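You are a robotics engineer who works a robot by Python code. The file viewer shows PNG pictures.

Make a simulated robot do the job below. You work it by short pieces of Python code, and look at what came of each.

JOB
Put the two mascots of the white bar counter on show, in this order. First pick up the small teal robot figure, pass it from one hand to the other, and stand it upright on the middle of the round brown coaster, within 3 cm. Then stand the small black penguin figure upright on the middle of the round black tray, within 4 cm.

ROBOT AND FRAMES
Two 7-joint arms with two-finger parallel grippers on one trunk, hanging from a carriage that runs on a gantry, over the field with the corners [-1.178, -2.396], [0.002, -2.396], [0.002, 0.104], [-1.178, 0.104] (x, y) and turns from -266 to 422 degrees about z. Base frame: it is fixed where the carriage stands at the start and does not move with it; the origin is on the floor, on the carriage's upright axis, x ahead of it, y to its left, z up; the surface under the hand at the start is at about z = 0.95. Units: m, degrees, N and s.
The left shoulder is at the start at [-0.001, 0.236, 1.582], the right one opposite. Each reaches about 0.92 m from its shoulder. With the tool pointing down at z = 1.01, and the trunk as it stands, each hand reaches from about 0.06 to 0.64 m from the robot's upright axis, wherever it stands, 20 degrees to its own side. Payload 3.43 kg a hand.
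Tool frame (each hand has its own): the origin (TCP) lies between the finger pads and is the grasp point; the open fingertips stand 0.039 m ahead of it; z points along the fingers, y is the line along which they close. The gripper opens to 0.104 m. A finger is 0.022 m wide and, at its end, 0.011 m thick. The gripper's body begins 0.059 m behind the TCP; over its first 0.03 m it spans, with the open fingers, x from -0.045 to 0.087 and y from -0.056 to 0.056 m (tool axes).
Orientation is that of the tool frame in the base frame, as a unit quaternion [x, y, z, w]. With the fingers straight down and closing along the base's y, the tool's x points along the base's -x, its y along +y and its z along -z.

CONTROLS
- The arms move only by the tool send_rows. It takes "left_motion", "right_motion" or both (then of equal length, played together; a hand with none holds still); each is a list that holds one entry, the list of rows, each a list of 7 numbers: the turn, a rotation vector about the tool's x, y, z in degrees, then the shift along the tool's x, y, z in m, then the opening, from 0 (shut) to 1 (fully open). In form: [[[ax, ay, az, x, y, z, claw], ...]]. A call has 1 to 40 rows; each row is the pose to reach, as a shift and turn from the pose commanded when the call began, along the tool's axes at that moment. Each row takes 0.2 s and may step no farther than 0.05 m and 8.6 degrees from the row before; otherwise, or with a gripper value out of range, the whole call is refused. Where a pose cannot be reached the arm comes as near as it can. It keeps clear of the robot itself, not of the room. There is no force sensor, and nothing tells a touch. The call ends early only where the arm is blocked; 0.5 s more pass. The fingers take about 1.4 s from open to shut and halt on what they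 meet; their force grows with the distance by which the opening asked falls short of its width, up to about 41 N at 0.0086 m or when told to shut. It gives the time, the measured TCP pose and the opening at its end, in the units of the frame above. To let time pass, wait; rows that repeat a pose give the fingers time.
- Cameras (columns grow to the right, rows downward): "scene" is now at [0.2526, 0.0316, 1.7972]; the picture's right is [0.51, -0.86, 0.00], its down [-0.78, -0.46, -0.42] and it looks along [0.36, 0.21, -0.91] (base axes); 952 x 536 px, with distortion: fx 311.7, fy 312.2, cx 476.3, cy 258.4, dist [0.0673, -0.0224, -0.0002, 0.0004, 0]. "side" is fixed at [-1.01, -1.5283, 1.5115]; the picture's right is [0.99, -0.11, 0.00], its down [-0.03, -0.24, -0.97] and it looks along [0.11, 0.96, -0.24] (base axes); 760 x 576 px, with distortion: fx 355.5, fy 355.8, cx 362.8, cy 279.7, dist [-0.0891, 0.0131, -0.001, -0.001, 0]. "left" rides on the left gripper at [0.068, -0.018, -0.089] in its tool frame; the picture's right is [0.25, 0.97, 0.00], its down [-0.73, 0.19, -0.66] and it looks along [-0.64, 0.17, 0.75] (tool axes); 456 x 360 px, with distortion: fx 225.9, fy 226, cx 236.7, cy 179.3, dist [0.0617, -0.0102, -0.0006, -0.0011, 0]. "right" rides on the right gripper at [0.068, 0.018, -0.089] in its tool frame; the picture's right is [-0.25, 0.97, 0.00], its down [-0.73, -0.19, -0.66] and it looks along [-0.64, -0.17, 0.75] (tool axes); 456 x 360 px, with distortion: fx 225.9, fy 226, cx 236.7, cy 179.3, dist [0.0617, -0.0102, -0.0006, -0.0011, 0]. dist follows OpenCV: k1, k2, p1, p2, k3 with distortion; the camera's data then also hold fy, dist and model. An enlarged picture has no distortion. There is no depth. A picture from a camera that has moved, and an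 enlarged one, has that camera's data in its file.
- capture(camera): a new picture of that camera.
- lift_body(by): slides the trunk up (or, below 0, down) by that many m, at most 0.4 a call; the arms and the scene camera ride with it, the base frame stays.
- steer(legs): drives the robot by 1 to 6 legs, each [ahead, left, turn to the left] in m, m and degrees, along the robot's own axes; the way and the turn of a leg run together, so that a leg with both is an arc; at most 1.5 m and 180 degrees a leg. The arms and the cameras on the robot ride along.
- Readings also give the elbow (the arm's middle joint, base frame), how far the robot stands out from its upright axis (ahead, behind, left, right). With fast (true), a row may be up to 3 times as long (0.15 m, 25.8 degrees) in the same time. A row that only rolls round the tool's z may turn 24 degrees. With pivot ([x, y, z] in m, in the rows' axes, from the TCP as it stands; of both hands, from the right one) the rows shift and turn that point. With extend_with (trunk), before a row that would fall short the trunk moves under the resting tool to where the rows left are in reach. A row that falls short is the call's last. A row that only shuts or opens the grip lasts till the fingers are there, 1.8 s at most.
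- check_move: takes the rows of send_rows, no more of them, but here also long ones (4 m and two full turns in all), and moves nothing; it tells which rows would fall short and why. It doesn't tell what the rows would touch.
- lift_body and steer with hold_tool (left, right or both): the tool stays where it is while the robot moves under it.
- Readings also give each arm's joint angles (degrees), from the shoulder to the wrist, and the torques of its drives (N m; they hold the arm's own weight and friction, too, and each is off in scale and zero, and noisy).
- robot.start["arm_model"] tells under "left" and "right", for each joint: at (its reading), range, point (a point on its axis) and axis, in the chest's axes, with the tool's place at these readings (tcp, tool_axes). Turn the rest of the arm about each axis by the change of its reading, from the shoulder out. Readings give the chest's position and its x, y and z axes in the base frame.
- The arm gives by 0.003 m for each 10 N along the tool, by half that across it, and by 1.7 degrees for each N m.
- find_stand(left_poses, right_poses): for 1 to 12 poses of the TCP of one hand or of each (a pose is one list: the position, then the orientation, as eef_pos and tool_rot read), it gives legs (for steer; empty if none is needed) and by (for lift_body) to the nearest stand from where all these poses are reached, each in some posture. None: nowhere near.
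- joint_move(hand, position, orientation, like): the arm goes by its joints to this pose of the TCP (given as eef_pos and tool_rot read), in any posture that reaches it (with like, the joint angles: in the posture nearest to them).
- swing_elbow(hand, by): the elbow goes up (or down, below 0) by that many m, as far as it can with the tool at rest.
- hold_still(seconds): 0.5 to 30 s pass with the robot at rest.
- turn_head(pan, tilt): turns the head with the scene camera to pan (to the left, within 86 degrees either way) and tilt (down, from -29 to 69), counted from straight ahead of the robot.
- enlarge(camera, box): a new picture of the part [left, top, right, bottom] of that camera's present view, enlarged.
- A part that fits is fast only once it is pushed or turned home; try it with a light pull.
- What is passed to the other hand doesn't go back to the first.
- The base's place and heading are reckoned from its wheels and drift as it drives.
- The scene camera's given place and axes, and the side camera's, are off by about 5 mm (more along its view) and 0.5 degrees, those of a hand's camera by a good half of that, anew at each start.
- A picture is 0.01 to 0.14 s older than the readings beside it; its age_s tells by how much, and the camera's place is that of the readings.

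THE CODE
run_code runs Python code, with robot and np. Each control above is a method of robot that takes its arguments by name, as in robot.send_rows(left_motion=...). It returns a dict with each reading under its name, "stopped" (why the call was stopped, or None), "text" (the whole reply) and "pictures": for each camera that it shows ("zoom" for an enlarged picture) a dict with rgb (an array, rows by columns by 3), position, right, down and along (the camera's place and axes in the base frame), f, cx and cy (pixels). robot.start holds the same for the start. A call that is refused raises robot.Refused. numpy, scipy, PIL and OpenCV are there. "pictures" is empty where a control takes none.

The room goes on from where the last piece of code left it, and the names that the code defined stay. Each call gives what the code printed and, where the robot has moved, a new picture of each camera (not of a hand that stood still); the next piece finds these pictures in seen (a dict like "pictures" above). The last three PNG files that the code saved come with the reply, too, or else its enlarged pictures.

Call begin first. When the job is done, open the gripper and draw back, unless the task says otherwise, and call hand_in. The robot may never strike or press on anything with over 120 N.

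Request:
begin()

```text
The code runs in /workdir/runs/start0.
clock: 0.0
left_eef_pos: [0.3555, 0.5151, 1.1785]
left_tool_rot: [-0.001, 1.0, 0.0, 0.0]
left_width: 0.1041
left_joint angles: [38.0, -5.3, 31.0, 85.7, 122.2, 145.0, 84.2]
left_joint torques: [1.11, 14.8, 21.21, 11.11, -0.07, 0.08, -0.05]
left_elbow: [0.0691, 0.2924, 1.2933]
right_eef_pos: [0.4743, 0.0567, 1.258]
right_tool_rot: [-0.001, 1.0, 0.0, 0.0]
right_width: 0.1042
right_joint angles: [-31.7, 35.6, -6.1, 88.4, 106.1, 163.6, 137.8]
right_joint torques: [0.27, 19.62, 13.48, 8.47, -0.23, 0.34, 0.37]
right_elbow: [0.1751, -0.1259, 1.329]
trunk travel left (down, up): [-0.595, 0.045]
robot x, y, heading: [-0.0006, 0.0006, -0.1]
stands out: [0.537, 0.099, 0.581, 0.333]
chest position: [-0.0009, 0.0013, 1.5814]
chest axes: [[1.0, 0.0, 0.0], [0.0, 1.0, 0.0], [0.0, 0.0, 1.0]]
head pan, tilt: [30.7, 65.1]
at 0 s; pictures: scene, right, left, side
```

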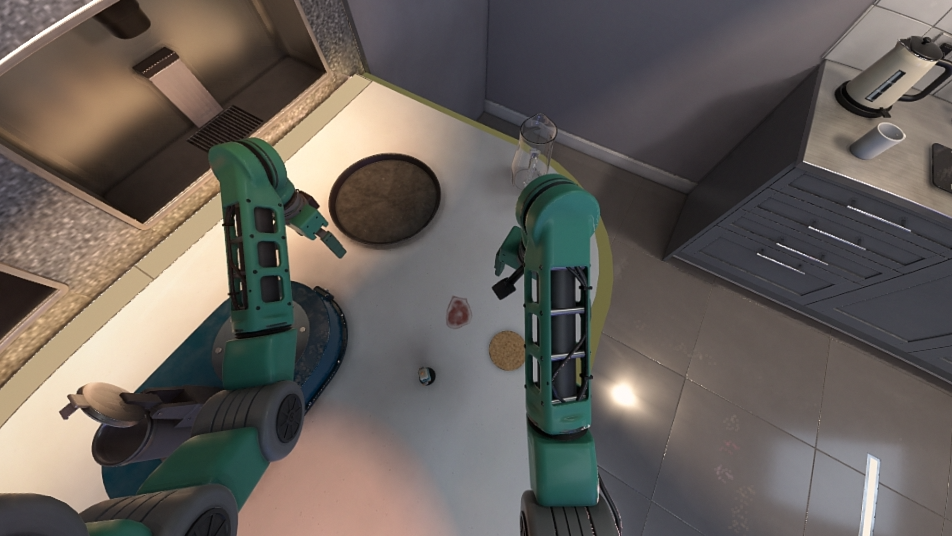

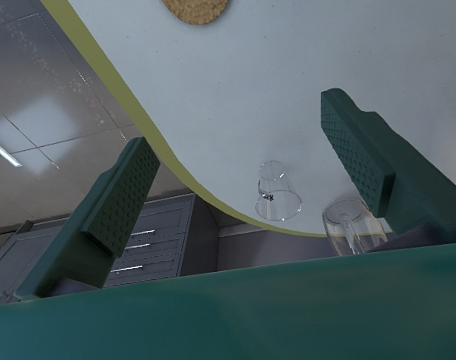

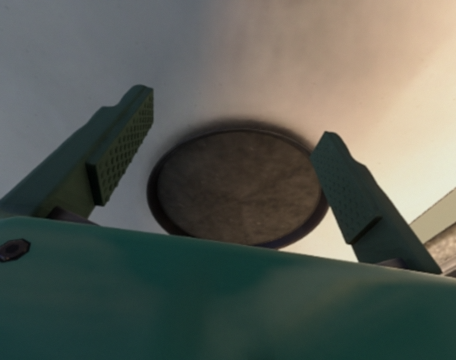

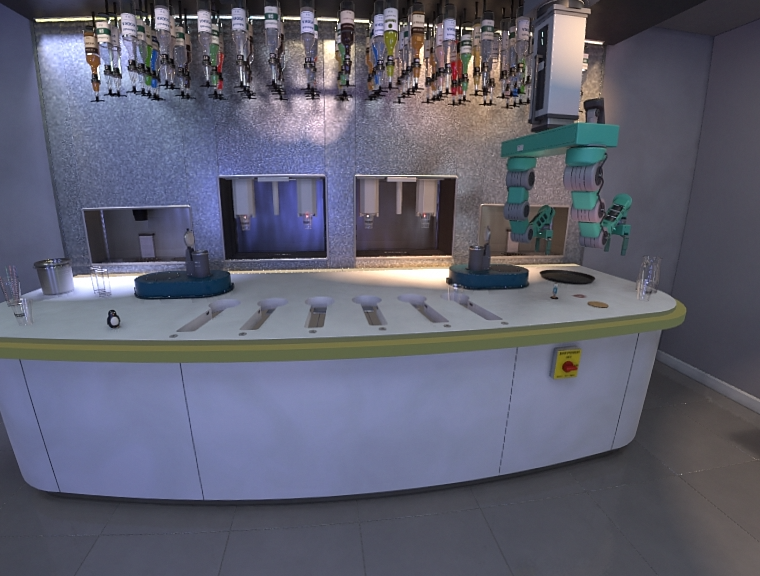

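```python
import json
print({k:v for k,v in robot.start.items() if k not in('pictures','text')})
for k,v in robot.start['pictures'].items(): print(k,{a:b for a,b in v.items() if a!='rgb'})
r1=robot.enlarge(camera='scene',box=[380,270,540,400])
r2=robot.enlarge(camera='side',box=[510,250,670,340])
r3=robot.enlarge(camera='side',box=[0,240,160,350])
for r in (r1,r2,r3): print({a:b for a,b in r['pictures']['zoom'].items() if a!='rgb'}, r['pictures']['zoom']['rgb'].shape)
```

```text
{'stopped': None, 'clock': 0.0, 'left_eef_pos': [0.3555, 0.5151, 1.1785], 'left_tool_rot': [-0.001, 1.0, 0.0, 0.0], 'left_width': 0.1041, 'left_joint angles': [38.0, -5.3, 31.0, 85.7, 122.2, 145.0, 84.2], 'left_joint torques': [1.11, 14.8, 21.21, 11.11, -0.07, 0.08, -0.05], 'left_elbow': [0.0691, 0.2924, 1.2933], 'right_eef_pos': [0.4743, 0.0567, 1.258], 'right_tool_rot': [-0.001, 1.0, 0.0, 0.0], 'right_width': 0.1042, 'right_joint angles': [-31.7, 35.6, -6.1, 88.4, 106.1, 163.6, 137.8], 'right_joint torques': [0.27, 19.62, 13.48, 8.47, -0.23, 0.34, 0.37], 'right_elbow': [0.1751, -0.1259, 1.329], 'trunk travel left (down, up)': [-0.595, 0.045], 'robot x, y, heading': [-0.0006, 0.0006, -0.1], 'stands out': [0.537, 0.099, 0.581, 0.333], 'chest position': [-0.0009, 0.0013, 1.5814], 'chest axes': [[1.0, 0.0, 0.0], [0.0, 1.0, 0.0], [0.0, 0.0, 1.0]], 'head pan, tilt': [30.7, 65.1], 'arm_model': {'left': {'at': [38.03, -5.3, 31.0, 85.7, 122.24, 145.05, 84.19], 'range': [[-107.0, 107.0], [-66.0, 124.0], [-26.0, 95.0], [2.0, 147.0], [-164.0, 164.0], [-164.0, 164.0], [-172.0, 172.0]], 'point': [[0.0, 0.2359, 0.1028], [0.0, 0.2359, 0.0], [-0.0118, 0.2267, -0.161], [0.0701, 0.2907, -0.2904], [0.1693, 0.3683, -0.2814], [0.3571, 0.5152, -0.1879], [0.3571, 0.5152, -0.2579]], 'axis': [[0.0, 0.0, 1.0], [0.6161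, -0.7876, 0.0], [0.6161, -0.7876, 0.0], [0.6161, -0.7876, 0.0], [-0.7333, -0.5737, -0.3649], [-0.8619, -0.0878, 0.4995], [-0.0009, 0.0002, 1.0]], 'slides': [False, False, False, False, False, False, False], 'tcp': [0.3572, 0.5152, -0.4024], 'tool_axes': [[-1.0, -0.0003, -0.0009], [-0.0003, 1.0, -0.0002], [0.0009, -0.0002, -1.0]]}, 'right': {'at': [-31.69, 35.6, -6.07, 88.45, 106.07, 163.59, 137.77], 'range': [[-107.0, 107.0], [-66.0, 124.0], [-26.0, 95.0], [2.0, 147.0], [-164.0, 164.0], [-164.0, 164.0], [-172.0, 172.0]], 'point': [[0.0, -0.2359, 0.1028], [0.0, -0.2359, 0.0], [0.0801, -0.1865, -0.1315], [0.1757, -0.1274, -0.2537], [0.2812, -0.0623, -0.2303], [0.4736, 0.0566, -0.1101], [0.4737, 0.0566, -0.1801]], 'axis': [[0.0, 0.0, -1.0], [0.5254, -0.8509, 0.0], [0.5254, -0.8509, 0.0], [0.5254, -0.8509, 0.0], [0.7514, 0.464, 0.4691], [0.582, 0.6411, -0.5002], [0.0, -0.0001, -1.0]], 'slides': [False, False, False, False, False, False, False], 'tcp': [0.4737, 0.0565, -0.3246], 'tool_axes': [[-1.0, 0.0, 0.0], [0.0, 1.0, -0.0001], [0.0, -0.0001, -1.0]]}}}
scene {'position': array([0.2526, 0.0316, 1.7972]), 'right': array([ 0.51  , -0.8602,  0.    ]), 'down': array([-0.7804, -0.4627, -0.4205]), 'along': array([ 0.3617,  0.2145, -0.9073]), 'f': 311.7, 'cx': 476.3, 'cy': 258.4, 'fy': 312.2, 'dist': array([ 0.0673, -0.0224, -0.0002,  0.0004,  0.    ]), 'model': 'radial', 'age_s': 0.035}
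right {'position': array([0.4043, 0.0743, 1.3456]), 'right': array([ 2.531e-01,  9.675e-01, -5.000e-04]), 'down': array([ 0.7288, -0.1903,  0.6577]), 'along': array([ 0.6362, -0.1668, -0.7533]), 'f': 225.9, 'cx': 236.7, 'cy': 179.3, 'fy': 226.0, 'dist': array([ 0.0617, -0.0102, -0.0006, -0.0011,  0.    ]), 'model': 'radial', 'age_s': 0.027}
left {'position': array([0.2876, 0.4973, 1.2681]), 'right': array([-2.530e-01,  9.675e-01,  4.000e-04]), 'down': array([0.7293, 0.1904, 0.6572]), 'along': array([ 0.6358,  0.1667, -0.7538]), 'f': 225.9, 'cx': 236.7, 'cy': 179.3, 'fy': 226.0, 'dist': array([ 0.0617, -0.0102, -0.0006, -0.0011,  0.    ]), 'model': 'radial', 'age_s': 0.042}
side {'position': array([-1.01  , -1.5283,  1.5115]), 'right': array([ 0.994 , -0.1097,  0.    ]), 'down': array([-0.0265, -0.2406, -0.9703]), 'along': array([ 0.1064,  0.9644, -0.2421]), 'f': 355.5, 'cx': 362.8, 'cy': 279.7, 'fy': 355.8, 'dist': array([-0.0891,  0.0131, -0.001 , -0.001 ,  0.    ]), 'model': 'radial', 'age_s': 0.042}
{'position': array([0.2526, 0.0316, 1.7972]), 'right': array([ 0.51  , -0.8602,  0.    ]), 'down': array([-0.7804, -0.4627, -0.4205]), 'along': array([ 0.3617,  0.2145, -0.9073]), 'f': 1305.6, 'cx': 543.5, 'cy': -48.5, 'age_s': 0.035} (537, 952, 3)
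{'position': array([-1.01  , -1.5283,  1.5115]), 'right': array([ 0.994 , -0.1097,  0.    ]), 'down': array([-0.0265, -0.2406, -0.9703]), 'along': array([ 0.1064,  0.9644, -0.2421]), 'f': 1486.9, 'cx': -626.1, 'cy': 216.7, 'age_s': 0.042} (575, 760, 3)
{'position': array([-1.01  , -1.5283,  1.5115]), 'right': array([ 0.994 , -0.1097,  0.    ]), 'down': array([-0.0265, -0.2406, -0.9703]), 'along': array([ 0.1064,  0.9644, -0.2421]), 'f': 1417.7, 'cx': 1591.7, 'cy': 217.8, 'age_s': 0.042} (575, 760, 3)
at 0 s; pictures: 002_zoom.png, 003_zoom.png, 004_zoom.png
```

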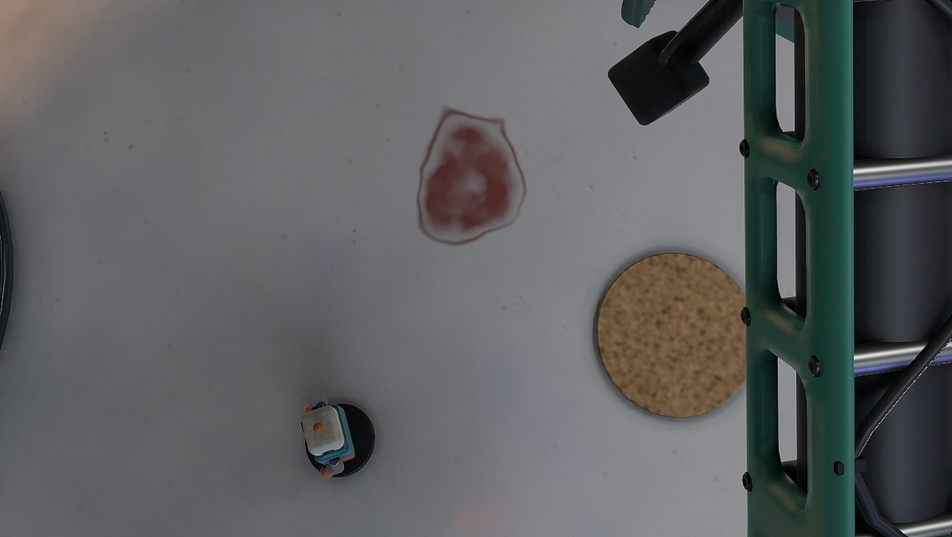

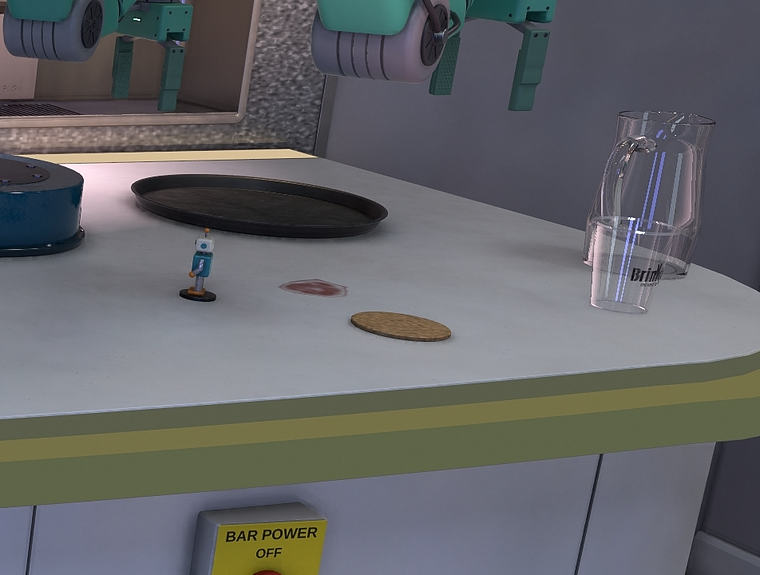

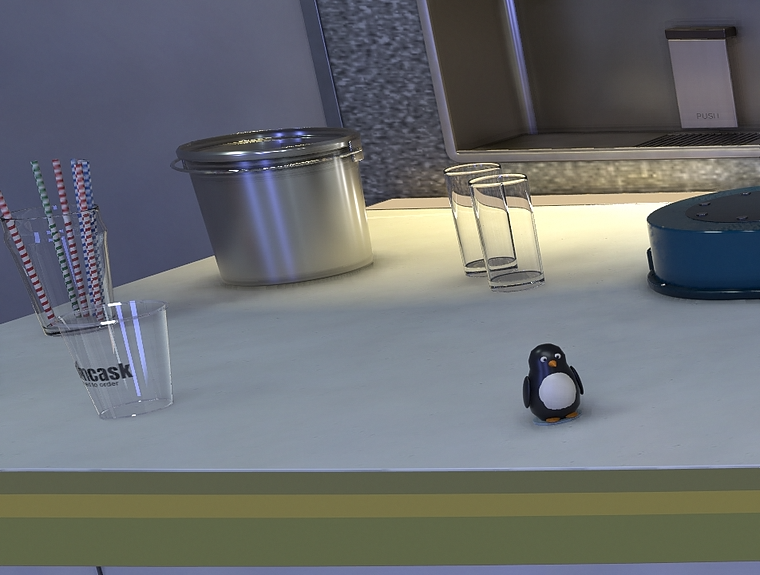

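```python
import cv2
from scipy.spatial.transform import Rotation as R
from PIL import Image
np.set_printoptions(precision=4,suppress=True)
def ray(p,u,v):
    if 'dist' in p and p.get('dist') is not None:
        K=np.array([[p['f'],0,p['cx']],[0,p.get('fy',p['f']),p['cy']],[0,0,1]])
        x,y=cv2.undistortPointsIter(np.array([[[u,v]]],float),K,np.array(p['dist'],float),None,None,(3,100,1e-9))[0,0]
    else:
        x=(u-p['cx'])/p['f'];y=(v-p['cy'])/p.get('fy',p['f'])
    d=np.array(p['right'])*x+np.array(p['down'])*y+np.array(p['along'])
    return np.array(p['position']),d/np.linalg.norm(d)
def onz(p,u,v,z=0.95):
    o,d=ray(p,u,v);return o+d*(z-o[2])/d[2]
def proj(p,X):
    X=np.array(X,float)-p['position'];c=np.array([X@p['right'],X@p['down'],X@p['along']])
    K=np.array([[p['f'],0,p['cx']],[0,p.get('fy',p['f']),p['cy']],[0,0,1]])
    dist=np.array(p['dist'],float) if p.get('dist') is not None else np.zeros(5)
    return cv2.projectPoints(c.reshape(1,1,3),np.zeros(3),np.zeros(3),K,dist)[0][0,0]
def tri(*rs):
    A=np.zeros((3,3));b=np.zeros(3)
    for o,d in rs:
        M=np.eye(3)-np.outer(d,d);A+=M;b+=M@o
    X=np.linalg.solve(A,b)
    return X,[np.linalg.norm(np.cross(X-o,d)) for o,d in rs]
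z1,z2,z3=[r['pictures']['zoom'] for r in (r1,r2,r3)]
print('coaster',tri(ray(z1,676,334),ray(z2,401,324)))
print('robot base',tri(ray(z1,340,440),ray(z2,198,294)))
print('robot top',tri(ray(z1,318,427),ray(z2,207,231)))
print('stain',tri(ray(z1,470,180),ray(z2,314,288)))
S=robot.start['pictures']
print('tray',tri(ray(S['scene'],385,198),ray(z2,260,205)))
print('peng',onz(z3,553,418), onz(z3,553,418,0.96))
print('glass',onz(z2,620,308),'jug',onz(z2,635,268))
for uv in [(600,330),(612,270),(540,160),(365,75),(0,420),(345,330)]: print(uv,onz(S['scene'],*uv))
for uv in [(0,340),(200,340),(400,335),(600,320),(680,310),(185,296),(490,288),(40,275),(300,272),(580,270)]: print(uv,onz(S['side'],*uv))
r4=robot.enlarge(camera='side',box=[540,275,570,305])
r5=robot.enlarge(camera='scene',box=[405,355,450,400])
r6=robot.enlarge(camera='side',box=[95,300,135,335])
```

```text
coaster (array([0.4027, 0.0256, 0.9547]), [np.float64(0.0013000826480909816), np.float64(0.0013000826480909578)])
robot base (array([0.2435, 0.1718, 0.9528]), [np.float64(0.0016754245728678005), np.float64(0.0016754245728680239)])
robot top (array([0.2438, 0.1721, 1.0363]), [np.float64(0.0015105426782300842), np.float64(0.0015105426782299671)])
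stain (array([0.4203, 0.1904, 0.9496]), [np.float64(0.002522937657679774), np.float64(0.0025229376576799954)])
tray (array([0.6237, 0.5866, 0.9624]), [np.float64(0.005693688093418889), np.float64(0.005693688093419072)])
peng [-1.9366 -0.0312  0.95  ] [-1.9201 -0.0579  0.96  ]
glass [0.7355 0.0681 0.95  ] jug [0.9227 0.2302 0.95  ]
(600, 330) [ 0.5777 -0.1604  0.95  ]
(612, 270) [ 0.7597 -0.1267  0.95  ]
(540, 160) [1.0263 0.2334 0.95  ]
(365, 75) [1.0546 1.0219 0.95  ]
(0, 420) [-0.3452  0.9857  0.95  ]
(345, 330) [0.2298 0.4266 0.95  ]
(0, 340) [-2.3509 -0.1496  0.95  ]
(200, 340) [-1.5065 -0.1953  0.95  ]
(400, 335) [-0.7151 -0.2222  0.95  ]
(600, 320) [ 0.2416 -0.1785  0.95  ]
(680, 310) [ 0.786  -0.1156  0.95  ]
(185, 296) [-1.7957  0.4405  0.95  ]
(490, 288) [-0.0232  0.4177  0.95  ]
(40, 275) [-3.1254  1.1034  0.95  ]
(300, 272) [-1.1853  0.9836  0.95  ]
(580, 270) [0.9135 0.8253 0.95  ]
at 0 s; pictures: 005_zoom.png, 006_zoom.png, 007_zoom.png
```

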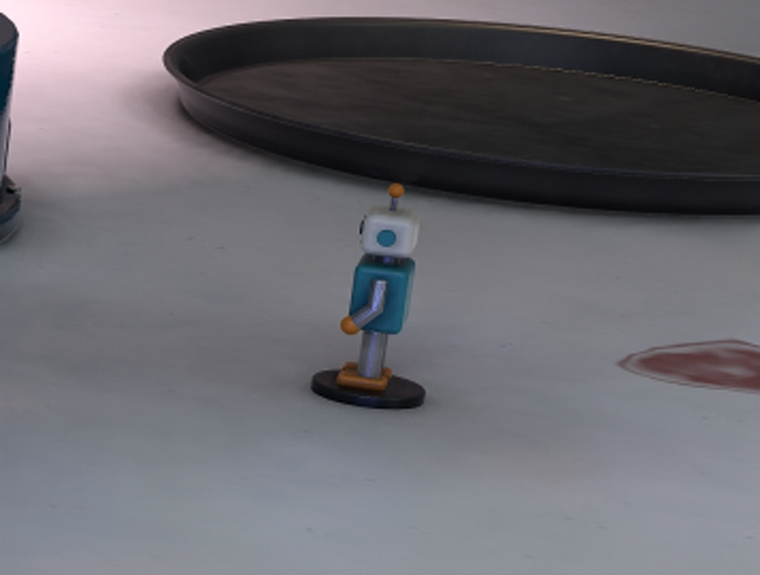

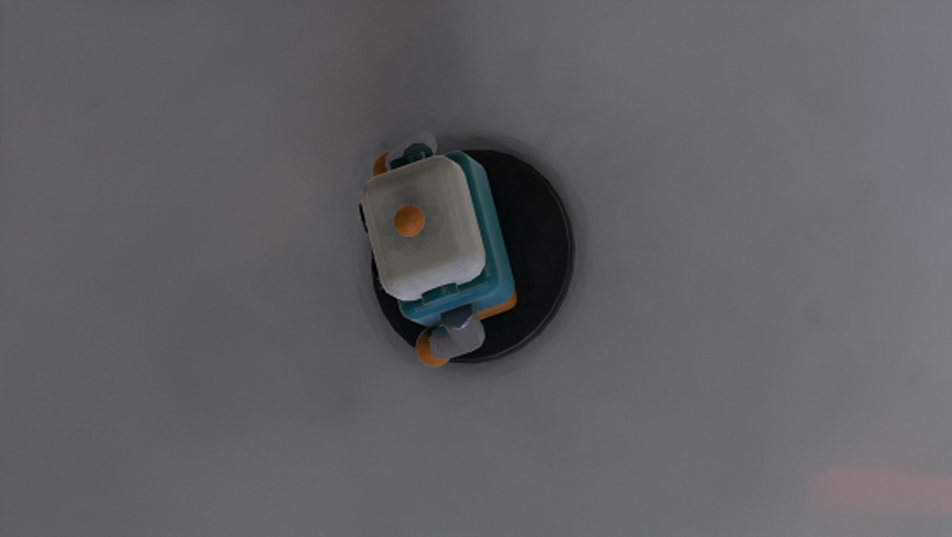

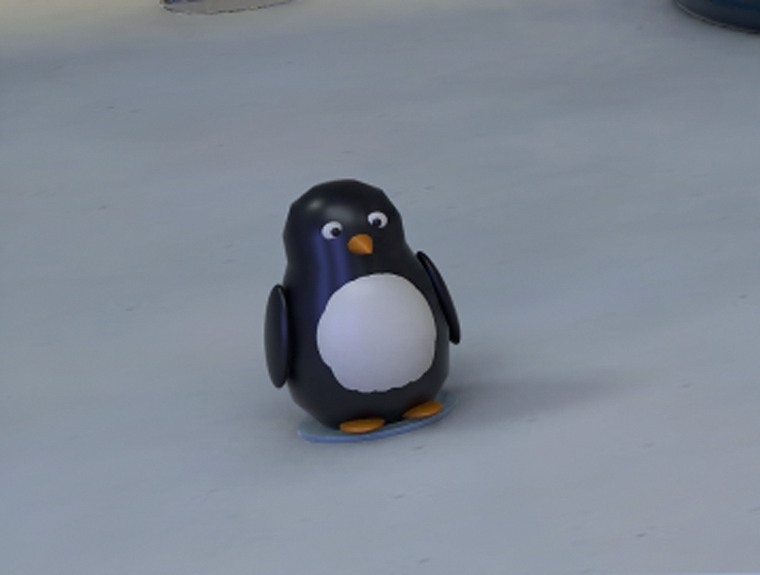

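```python
z4,z5,z6=[r['pictures']['zoom'] for r in (r4,r5,r6)]
print('ant',tri(ray(z4,396,190),ray(z5,410,221)))
print('hand near',tri(ray(z4,349,325),ray(z5,433,347)))
print('ear near',tri(ray(z4,386,238),ray(z5,440,293)))
print('shoulder near',tri(ray(z4,380,283),ray(z5,458,320)))
for n,uv,z in [('sh1',(458,320),1.0),('sh2',(418,150),1.0),('h1',(433,347),.982),('h2',(388,165),.982),('tb1',(516,292),1.005),('tb2',(478,155),1.005),('hd1',(487,272),1.025),('hd2',(459,155),1.025),('hd3',(360,180),1.025),('hd4',(390,298),1.025),('b1',(575,250),.955),('b2',(371,262),.955)]:
    print(n,onz(z5,*uv,z))

cur={}
def upd(r):
    for k,v in r.items():
        if k not in('pictures','text'): cur[k]=v
    return r
upd(robot.start)
grip={'left':1.0,'right':1.0}
def pose(h): return np.array(cur[h+'_eef_pos']),R.from_quat(cur[h+'_tool_rot'])
def mkrows(h,wps,g=None,step=0.03,astep=6,n=None):
    p0,R0=pose(h);rows=[];pp,Rp=p0,R0
    g=grip[h] if g is None else g
    for p,Rr in wps:
        p=np.array(p,float); Rr=Rp if Rr is None else Rr
        rv=(Rp.inv()*Rr).as_rotvec()
        k=n or max(1,int(np.ceil(max(np.linalg.norm(p-pp)/step,np.degrees(np.linalg.norm(rv))/astep))))
        for i in range(1,k+1):
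            t=i/k;pi=pp+(p-pp)*t;Ri=Rp*R.from_rotvec(rv*t)
            rows.append([*map(float,np.degrees((R0.inv()*Ri).as_rotvec())),*map(float,R0.inv().apply(pi-p0)),float(g)])
        pp,Rp=p,Rr
    return rows
def chk(h,wps,**k):
    return robot.check_move(**{h+'_motion':[mkrows(h,wps,**k)]})
def status(h):
    p,Rr=pose(h);M=Rr.as_matrix()
    print(h,'pos',p,'z',M[:,2],'x',M[:,0],'w',cur[h+'_width'],'q',cur[h+'_joint angles'],'elbow',cur[h+'_elbow'])
def go(h,wps,g=None,**k):
    rows=mkrows(h,wps,g=g,**k)
    r=upd(robot.send_rows(**{h+'_motion':[rows]}))
    if g is not None: grip[h]=g
    p,Rr=pose(h)
    print('stopped',r['stopped'],'err',p-np.array(wps[-1][0]), 'ang',None if wps[-1][1] is None else round(np.degrees((Rr.inv()*wps[-1][1]).magnitude()),2));status(h)
    return r
def setgrip(h,g,n=1):
    r=upd(robot.send_rows(**{h+'_motion':[[[0,0,0,0,0,0,float(g)]]*n]}));grip[h]=g
    print('stopped',r['stopped']);status(h);return r
Z=np.array([0,0,1.])
def hv(a): return np.array([np.cos(np.radians(a)),np.sin(np.radians(a)),0])
def ori(az,tilt,cam):
    # hand lies toward azimuth az from the TCP, tilt from vertical; cam=+1 camera outside/below, -1 inside/above
    s=hv(az);t=np.radians(tilt)
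    z=-(np.sin(t)*s+np.cos(t)*Z);x=cam*(np.cos(t)*s-np.sin(t)*Z)
    return R.from_matrix(np.c_[x,np.cross(z,x),z])
RL=ori(45,30,1)
pre=np.array([0.2437,0.172,1.02])-RL.apply([0,0,0.13])
print(pre)
c=chk('left',[(pre+[0,0,0.03],RL),(pre,RL),(pre+RL.apply([0,0,0.1]),RL)]);print(c['text'])
```

```text
ant (array([0.2433, 0.1716, 1.0375]), [np.float64(0.0018030163914038958), np.float64(0.0018030163914037984)])
hand near (array([0.2255, 0.1643, 0.982 ]), [np.float64(0.001884983428741938), np.float64(0.0018849834287419332)])
ear near (array([0.2353, 0.1626, 1.0196]), [np.float64(0.001882287639086073), np.float64(0.0018822876390862241)])
shoulder near (array([0.2329, 0.1596, 1.0013]), [np.float64(0.0015850155959546727), np.float64(0.001585015595954826)])
sh1 [0.2341 0.1588 1.    ]
sh2 [0.2562 0.1836 1.    ]
h1 [0.227  0.1631 0.982 ]
h2 [0.2507 0.1906 0.982 ]
tb1 [0.2442 0.1512 1.005 ]
tb2 [0.2614 0.1719 1.005 ]
hd1 [0.2446 0.1549 1.025 ]
hd2 [0.2593 0.1715 1.025 ]
hd3 [0.2458 0.1853 1.025 ]
hd4 [0.2313 0.1681 1.025 ]
b1 [0.2567 0.1528 0.955 ]
b2 [0.2332 0.1879 0.955 ]
[0.2897 0.218  1.1326]
every row is in reach
at 0 s; pictures: scene, side
```

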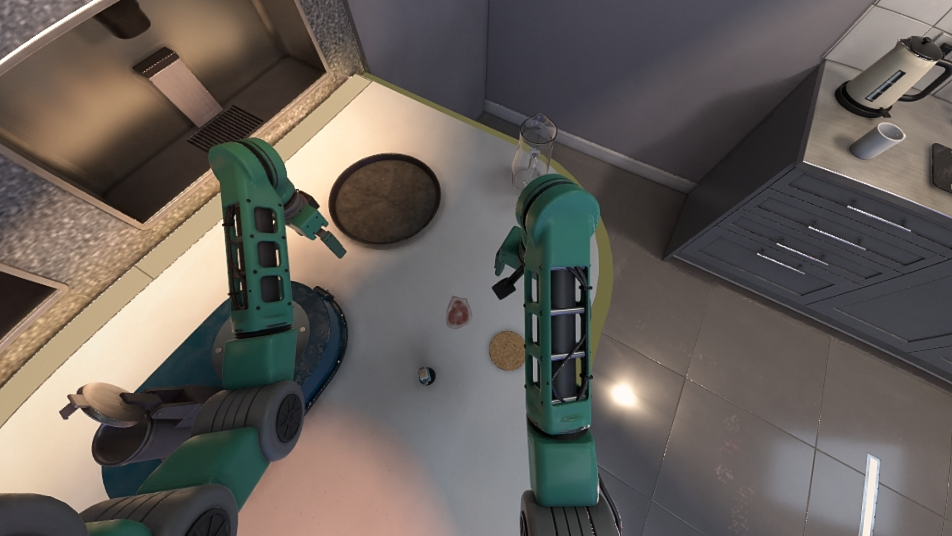

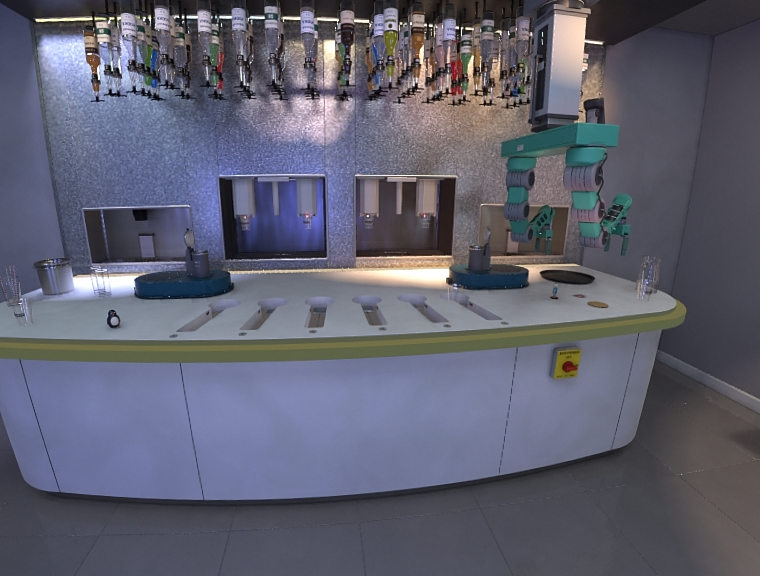

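```python
from scipy.optimize import least_squares
AM=robot.start['arm_model']
def fk(h,q,chest=None,axes=None):
    m=AM[h];Rr=np.eye(3);t=np.zeros(3);pts=[]
    for i in range(7):
        a=np.array(m['axis'][i]);a=a/np.linalg.norm(a);p=np.array(m['point'][i])
        pts.append(Rr@p+t)
        Ri=R.from_rotvec(a*np.radians(q[i]-m['at'][i])).as_matrix()
        t=t+Rr@(p-Ri@p);Rr=Rr@Ri
    c=np.array(cur['chest position'] if chest is None else chest);A=np.array(cur['chest axes'] if axes is None else axes).T
    T=A@Rr@np.array(m['tool_axes']).T
    return A@(Rr@np.array(m['tcp'])+t)+c,R.from_matrix(T),np.array(pts)@A.T+c
def ik(h,p,Rr,q0,**k):
    rg=np.array(AM[h]['range']);q0=np.clip(q0,rg[:,0]+1,rg[:,1]-1)
    def f(q):
        a,b,_=fk(h,q,**k);return np.r_[(a-p)*100,(b.inv()*Rr).as_rotvec()*20,(q-q0)*1e-3]
    s=least_squares(f,q0,bounds=(rg[:,0],rg[:,1]));return s.x,np.linalg.norm(s.fun[:6])
def allik(h,p,Rr,N=12,**k):
    rg=np.array(AM[h]['range']);out=[];rng=np.random.default_rng(0)
    for i in range(N):
        q0=np.array(cur[h+'_joint angles'],float)
        if i: q0[4:]=rng.uniform(rg[4:,0],rg[4:,1])
        q,e=ik(h,np.array(p),Rr,q0,**k)
        if e<0.05 and not any(np.abs(q[4:]-o[4:]).max()<25 for o in out): out.append(q)
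    return out
print(fk('left',cur['left_joint angles'])[0],fk('right',cur['right_joint angles'])[0])
RL=ori(49,30,1)
print('pick',[q.round() for q in allik('left',[0.255,0.185,1.04],RL)])
for az in (49,70,90):
    C=np.array([0.36,0.05,1.05])
    print(az,'L',[q.round() for q in allik('left',C+[0,0,.05],ori(az,30,1),8)])
    print(az,'R',[q.round() for q in allik('right',C,ori(az+180,60,-1),8)])
    print(az,'Rplace',[q.round() for q in allik('right',[0.40,0.0,1.01],ori(az+180,60,-1),8)])
```

```text
[0.3563 0.5166 1.179 ] [0.4725 0.0579 1.2563]
pick [array([  5., -30.,  28.,  89., 148., 140.,  -7.]), array([   5.,  -43.,   54.,   71.,   69., -131.,  -87.])]
49 L [array([-14.,  -8.,  26.,  78., 154., 140.,  15.]), array([ -14.,  -22.,   60.,   52.,   73., -129.,  -68.])]
49 R [array([-31., -12., -18., 110.,  46., -29., 143.]), array([ -31.,  -12.,  -18.,  110., -149.,   29.,  -52.])]
49 Rplace [array([-19.,  -7., -18.,  99.,  67., -36., 119.]), array([ -19.,   -7.,  -19.,  100., -131.,   36.,  -80.])]
70 L [array([-12.,   4., -11., 107., 164., 129.,  42.]), array([ -12.,  -28.,   54.,   66.,   70., -118.,  -56.])]
70 R [array([-20.,  -2., -26., 108.,  75., -59., 118.]), array([ -20.,   -6.,  -18.,  104., -137.,   59.,  -93.])]
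70 Rplace [array([ -10.,    5.,  -26.,   95., -134.,   66., -108.]), array([-10.,   5., -26.,  95.,  82., -66., 108.]), array([-10., -32.,  83.,   2.,  95., -58.,  81.])]
90 L [array([ -12.,  -33.,   48.,   78.,   62., -105.,  -44.])]
90 R [array([-15.,   8., -26.,  98.,  86., -86., 114.]), array([ -15.,    4.,  -18.,   95., -144.,   86., -115.])]
90 Rplace [array([ -7.,  16., -26.,  83.,  89., -91., 106.]), array([  -7.,   12.,  -19.,   81., -145.,   91., -128.])]
at 0 s; pictures: none, as the robot has not moved
```

```python
RR=ori(245,60,-1);pw=np.array([0.36,-0.06,1.17])
qs=allik('right',pw,RR,10);print([q.round() for q in qs])
qt=[q for q in qs if q[5]<0][0]
q0=np.array(cur['right_joint angles'])
for t in np.linspace(0,1,9):
    p,Rr,pts=fk('right',q0+(qt-q0)*t);print(round(t,2),p,pts[5],pts[3])
```

```text
[array([ -1., -17., -13., 127.,  80., -85., 135.]), array([  -1.,  -17.,  -13.,  127., -150.,   85.,  -94.])]
0.0 [0.4725 0.0579 1.2563] [0.4728 0.0581 1.4708] [ 0.1747 -0.1261  1.3276]
0.12 [ 0.539  -0.0608  1.2431] [0.4679 0.0136 1.4313] [ 0.1529 -0.1532  1.3042]
0.25 [ 0.5895 -0.1471  1.2751] [ 0.4562 -0.0301  1.3957] [ 0.1259 -0.1779  1.2849]
0.38 [ 0.6168 -0.1847  1.326 ] [ 0.4382 -0.0722  1.3643] [ 0.0945 -0.1993  1.2701]
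0.5 [ 0.6182 -0.173   1.3653] [ 0.4146 -0.1116  1.3374] [ 0.0594 -0.2168  1.2599]
0.62 [ 0.5929 -0.1286  1.3692] [ 0.3861 -0.1475  1.3152] [ 0.0217 -0.2295  1.2546]
0.75 [ 0.5404 -0.0781  1.3291] [ 0.3538 -0.1792  1.2977] [-0.0176 -0.2372  1.2541]
0.88 [ 0.4614 -0.0491  1.2547] [ 0.3186 -0.2062  1.2851] [-0.0575 -0.2396  1.2586]
1.0 [ 0.36 -0.06  1.17] [ 0.2816 -0.2284  1.2773] [-0.0966 -0.2367  1.268 ]
at 0 s; pictures: none, as the robot has not moved
```

```python
r=upd(robot.joint_move(hand='right',position=pw.tolist(),orientation=RR.as_quat().tolist(),like=qt.tolist()));print(r['text']);status('right')
F=np.array([0.2437,0.172,1.02])
pre=F-RL.apply([0,0,0.13])
c=chk('left',[(pre+[0,0,0.04],RL),(pre,RL)]);print(c['text'])
if 'every row' in c['text']:
    r=go('left',[(pre+[0,0,0.04],RL),(pre,RL)],astep=5)
```

```text
clock: 6.1
left_eef_pos: [0.3554, 0.5151, 1.1785]
left_tool_rot: [-0.001, 1.0, 0.0, 0.0]
left_width: 0.1041
left_joint angles: [38.0, -5.3, 31.0, 85.7, 122.2, 145.0, 84.2]
left_joint torques: [0.93, 14.59, 21.56, 10.91, -0.05, 0.08, -0.04]
left_elbow: [0.0691, 0.2924, 1.2933]
right_eef_pos: [0.3603, -0.0585, 1.1707]
right_tool_rot: [0.73, 0.465, 0.424, -0.267]
right_width: 0.1042
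right_joint angles: [-1.6, -19.8, -8.0, 124.6, 79.2, -83.9, 134.2]
right_joint torques: [-0.62, 3.5, 7.76, 9.73, 0.76, 1.05, 0.4]
right_elbow: [-0.0964, -0.2399, 1.2711]
trunk travel left (down, up): [-0.595, 0.045]
robot x, y, heading: [-0.0006, 0.0006, -0.1]
stands out: [0.434, 0.154, 0.581, 0.309]
chest position: [-0.0009, 0.0013, 1.5815]
chest axes: [[1.0, 0.0, -0.0001], [0.0, 1.0, 0.0], [0.0001, 0.0, 1.0]]
head pan, tilt: [30.7, 65.1]
right pos [ 0.3603 -0.0585  1.1707] z [ 0.3707  0.784  -0.498 ] x [0.2081 0.4524 0.8672] w 0.1042 q [-1.6, -19.8, -8.0, 124.6, 79.2, -83.9, 134.2] elbow [-0.0964, -0.2399, 1.2711]
every row is in reach
stopped None err [0.0018 0.0013 0.0017] ang 0.24
left pos [0.2881 0.2224 1.1343] z [-0.3318 -0.3759 -0.8652] x [ 0.5677  0.6529 -0.5014] w 0.1041 q [10.4, -47.9, 75.5, 63.8, 136.0, 152.6, -20.7] elbow [-0.0102, 0.2346, 1.3456]
at 12 s; pictures: scene, right, left, side
```

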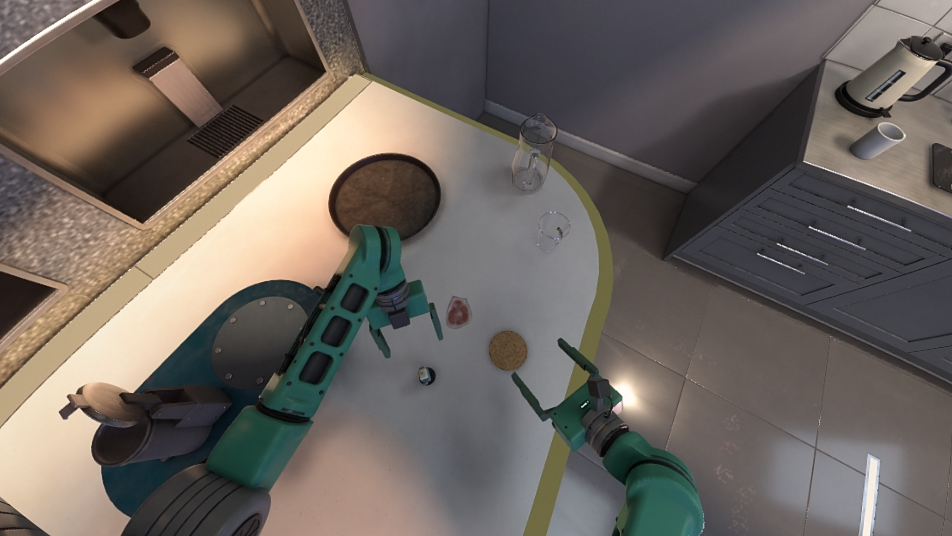

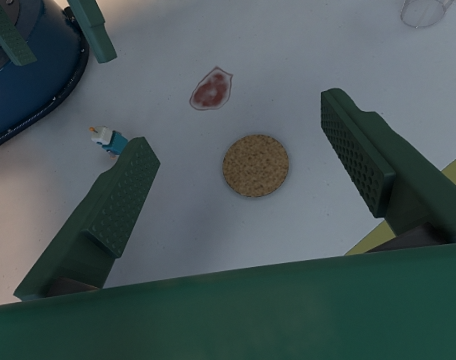

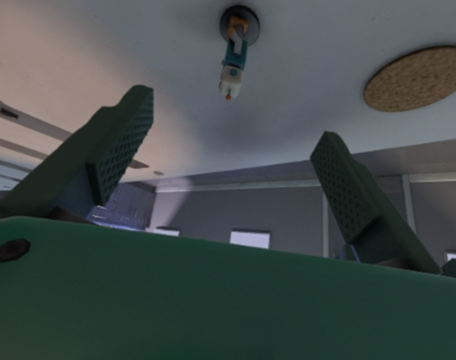

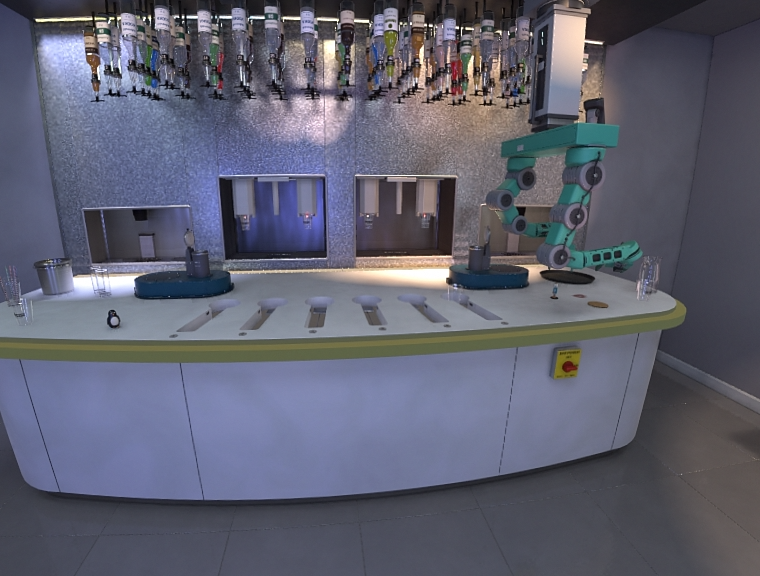

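```python
def zoom(cam,box): return robot.enlarge(camera=cam,box=[int(b) for b in box])['pictures']['zoom']
zl=zoom('left',[170,0,300,110]);zr=zoom('right',[70,105,150,175]);zs=zoom('scene',[475,315,545,385])
```

```text
at 12 s; pictures: 014_zoom.png, 015_zoom.png, 016_zoom.png
```

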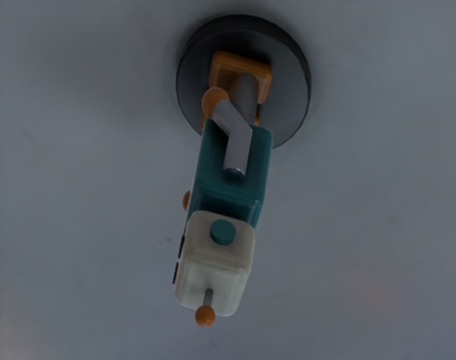

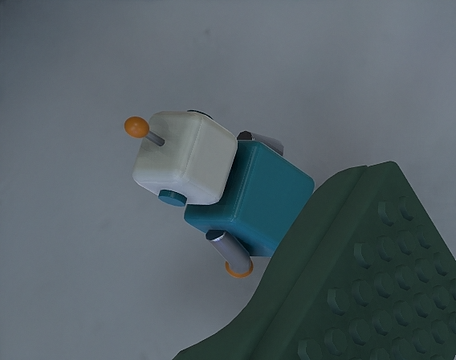

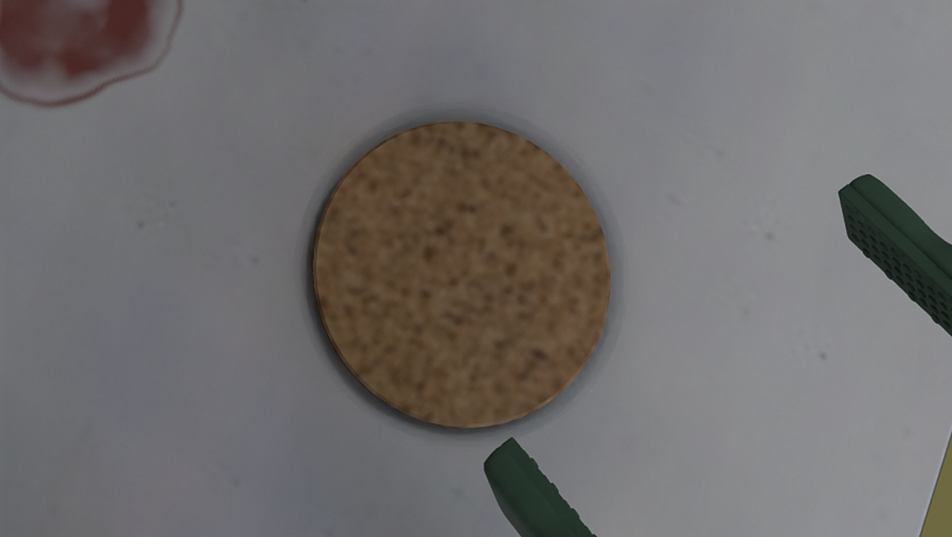

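```python
A,e=tri(ray(zl,205,316),ray(zr,136,127));print('ant LR',A,e)
print('ant all',tri(ray(zl,205,316),ray(zr,136,127),ray(z4,396,190),ray(z5,410,221)))
s=hv(49);f=hv(139)
def onplane(p,u,v,P,n):
    o,d=ray(p,u,v);return o+d*((P-o)@n)/(d@n)
def loc(X): return np.array([(X-A)@s,(X-A)@f,X[2]])
for n,uv,off in [('ear',(223,232),.013),('head top f',(186,258),.011),('head top b',(250,270),.011),('head bot f',(192,211),.011),('head bot b',(255,225),.011),('torso top f',(193,188),.014),('torso top b',(262,200),.014),('torso bot b',(271,131),.014),('ball',(215,102),.018),('sh',(234,172),.017)]:
    print(n,loc(onplane(zl,*uv,A+off*s,s)))
print('ear R',loc(onplane(zr,171,199,A-.013*s,s)),'sh',loc(onplane(zr,215,235,A-.017*s,s)),'ball',loc(onplane(zr,239,266,A-.018*s,s)))
for z in (0.95,0.955): print('base',loc(onz(zl,243,84,z)),onz(zl,177,75,z)-onz(zl,309,95,z))
print('coaster',tri(ray(zs,463,275),ray(seen['right'],256,165.5)), tri(ray(zs,463,275),ray(z2,401,324)))
print(onz(seen['right'],256,165.5,.955),onz(zs,463,275,.955),np.linalg.norm(onz(zs,316,275,.955)-onz(zs,610,275,.955)))
```

```text
ant LR [0.2338 0.1713 1.0395] [np.float64(0.004355075309976361), np.float64(0.004355075309976371)]
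ant all (array([0.2384, 0.1703, 1.0401]), [np.float64(0.0026324006398515793), np.float64(0.00806681362096159), np.float64(0.0020269469836865614), np.float64(0.006419525864186497)])
ear [ 0.013  -0.003   1.0181]
head top f [0.011  0.0052 1.0279]
head top b [ 0.011  -0.012   1.0261]
head bot f [0.011  0.006  1.0121]
head bot b [ 0.011  -0.0115  1.0108]
torso top f [0.014  0.007  1.0074]
torso top b [ 0.014  -0.0119  1.0047]
torso bot b [ 0.014  -0.0114  0.9793]
ball [0.018  0.0056 0.9799]
sh [ 0.017  -0.0029  1.0012]
ear R [-0.013   0.0079  1.0199] sh [-0.017   0.005   1.0043] ball [-0.018   0.0153  0.982 ]
base [ 0.0026 -0.0021  0.95  ] [-0.035   0.0215  0.    ]
base [ 0.0064 -0.0018  0.955 ] [-0.0342  0.021   0.    ]
coaster (array([0.3964, 0.023 , 0.9611]), [np.float64(0.005896449889989411), np.float64(0.005896449889989486)]) (array([0.4022, 0.0249, 0.955 ]), [np.float64(0.0014760219797653553), np.float64(0.0014760219797652506)])
[0.3912 0.024  0.955 ] [0.4034 0.0239 0.955 ] 0.09896716953799295
at 12 s; pictures: none, as the robot has not moved
```

```python
g=0.43
r=upd(robot.send_rows(left_motion=[[[0,0,0,0,0,0,g]]*2],right_motion=[[[0,0,0,0,0,0,g]]*2]));grip['left']=grip['right']=g
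print(cur['left_width'],cur['right_width'])
def overlay(p,pts,name,scale=2,cols=None):
    im=cv2.resize(p['rgb'],None,fx=scale,fy=scale,interpolation=cv2.INTER_CUBIC).copy()
    im=np.clip(255*(im/255.)**0.7,0,255).astype(np.uint8)
    for i,X in enumerate(pts):
        u,v=(proj(p,X)+0.5)*scale-0.5
        cv2.circle(im,(int(round(u)),int(round(v))),2,(255,0,0) if cols is None else cols[i],-1)
    Image.fromarray(im).save(name)
def tips(h):
    p,Rr=pose(h);w=cur[h+'_width']/2
    return [p+Rr.apply([x,y,z]) for z in (0.039,0.0) for y in(-w,w) for x in(-.011,.011)]
cal={}
for h in('left','right'):
    zz=zoom(h,[150,60,330,200]);cal[h]=(zz,pose(h),cur[h+'_width'])
    overlay(zz,tips(h),h+'_cal.png');print(h,[(proj(zz,X)*2).round() for X in tips(h)])
```

```text
0.0449 0.0447
left [array([239., 386.]), array([267., 220.]), array([580., 463.]), array([641., 314.]), array([188., 588.]), array([218., 401.]), array([614., 671.]), array([697., 508.])]
right [array([302., 460.]), array([242., 312.]), array([639., 385.]), array([612., 220.]), array([270., 666.]), array([189., 504.]), array([690., 585.]), array([662., 400.])]
at 14 s; pictures: scene, right, left, side, left_cal.png, right_cal.png
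```

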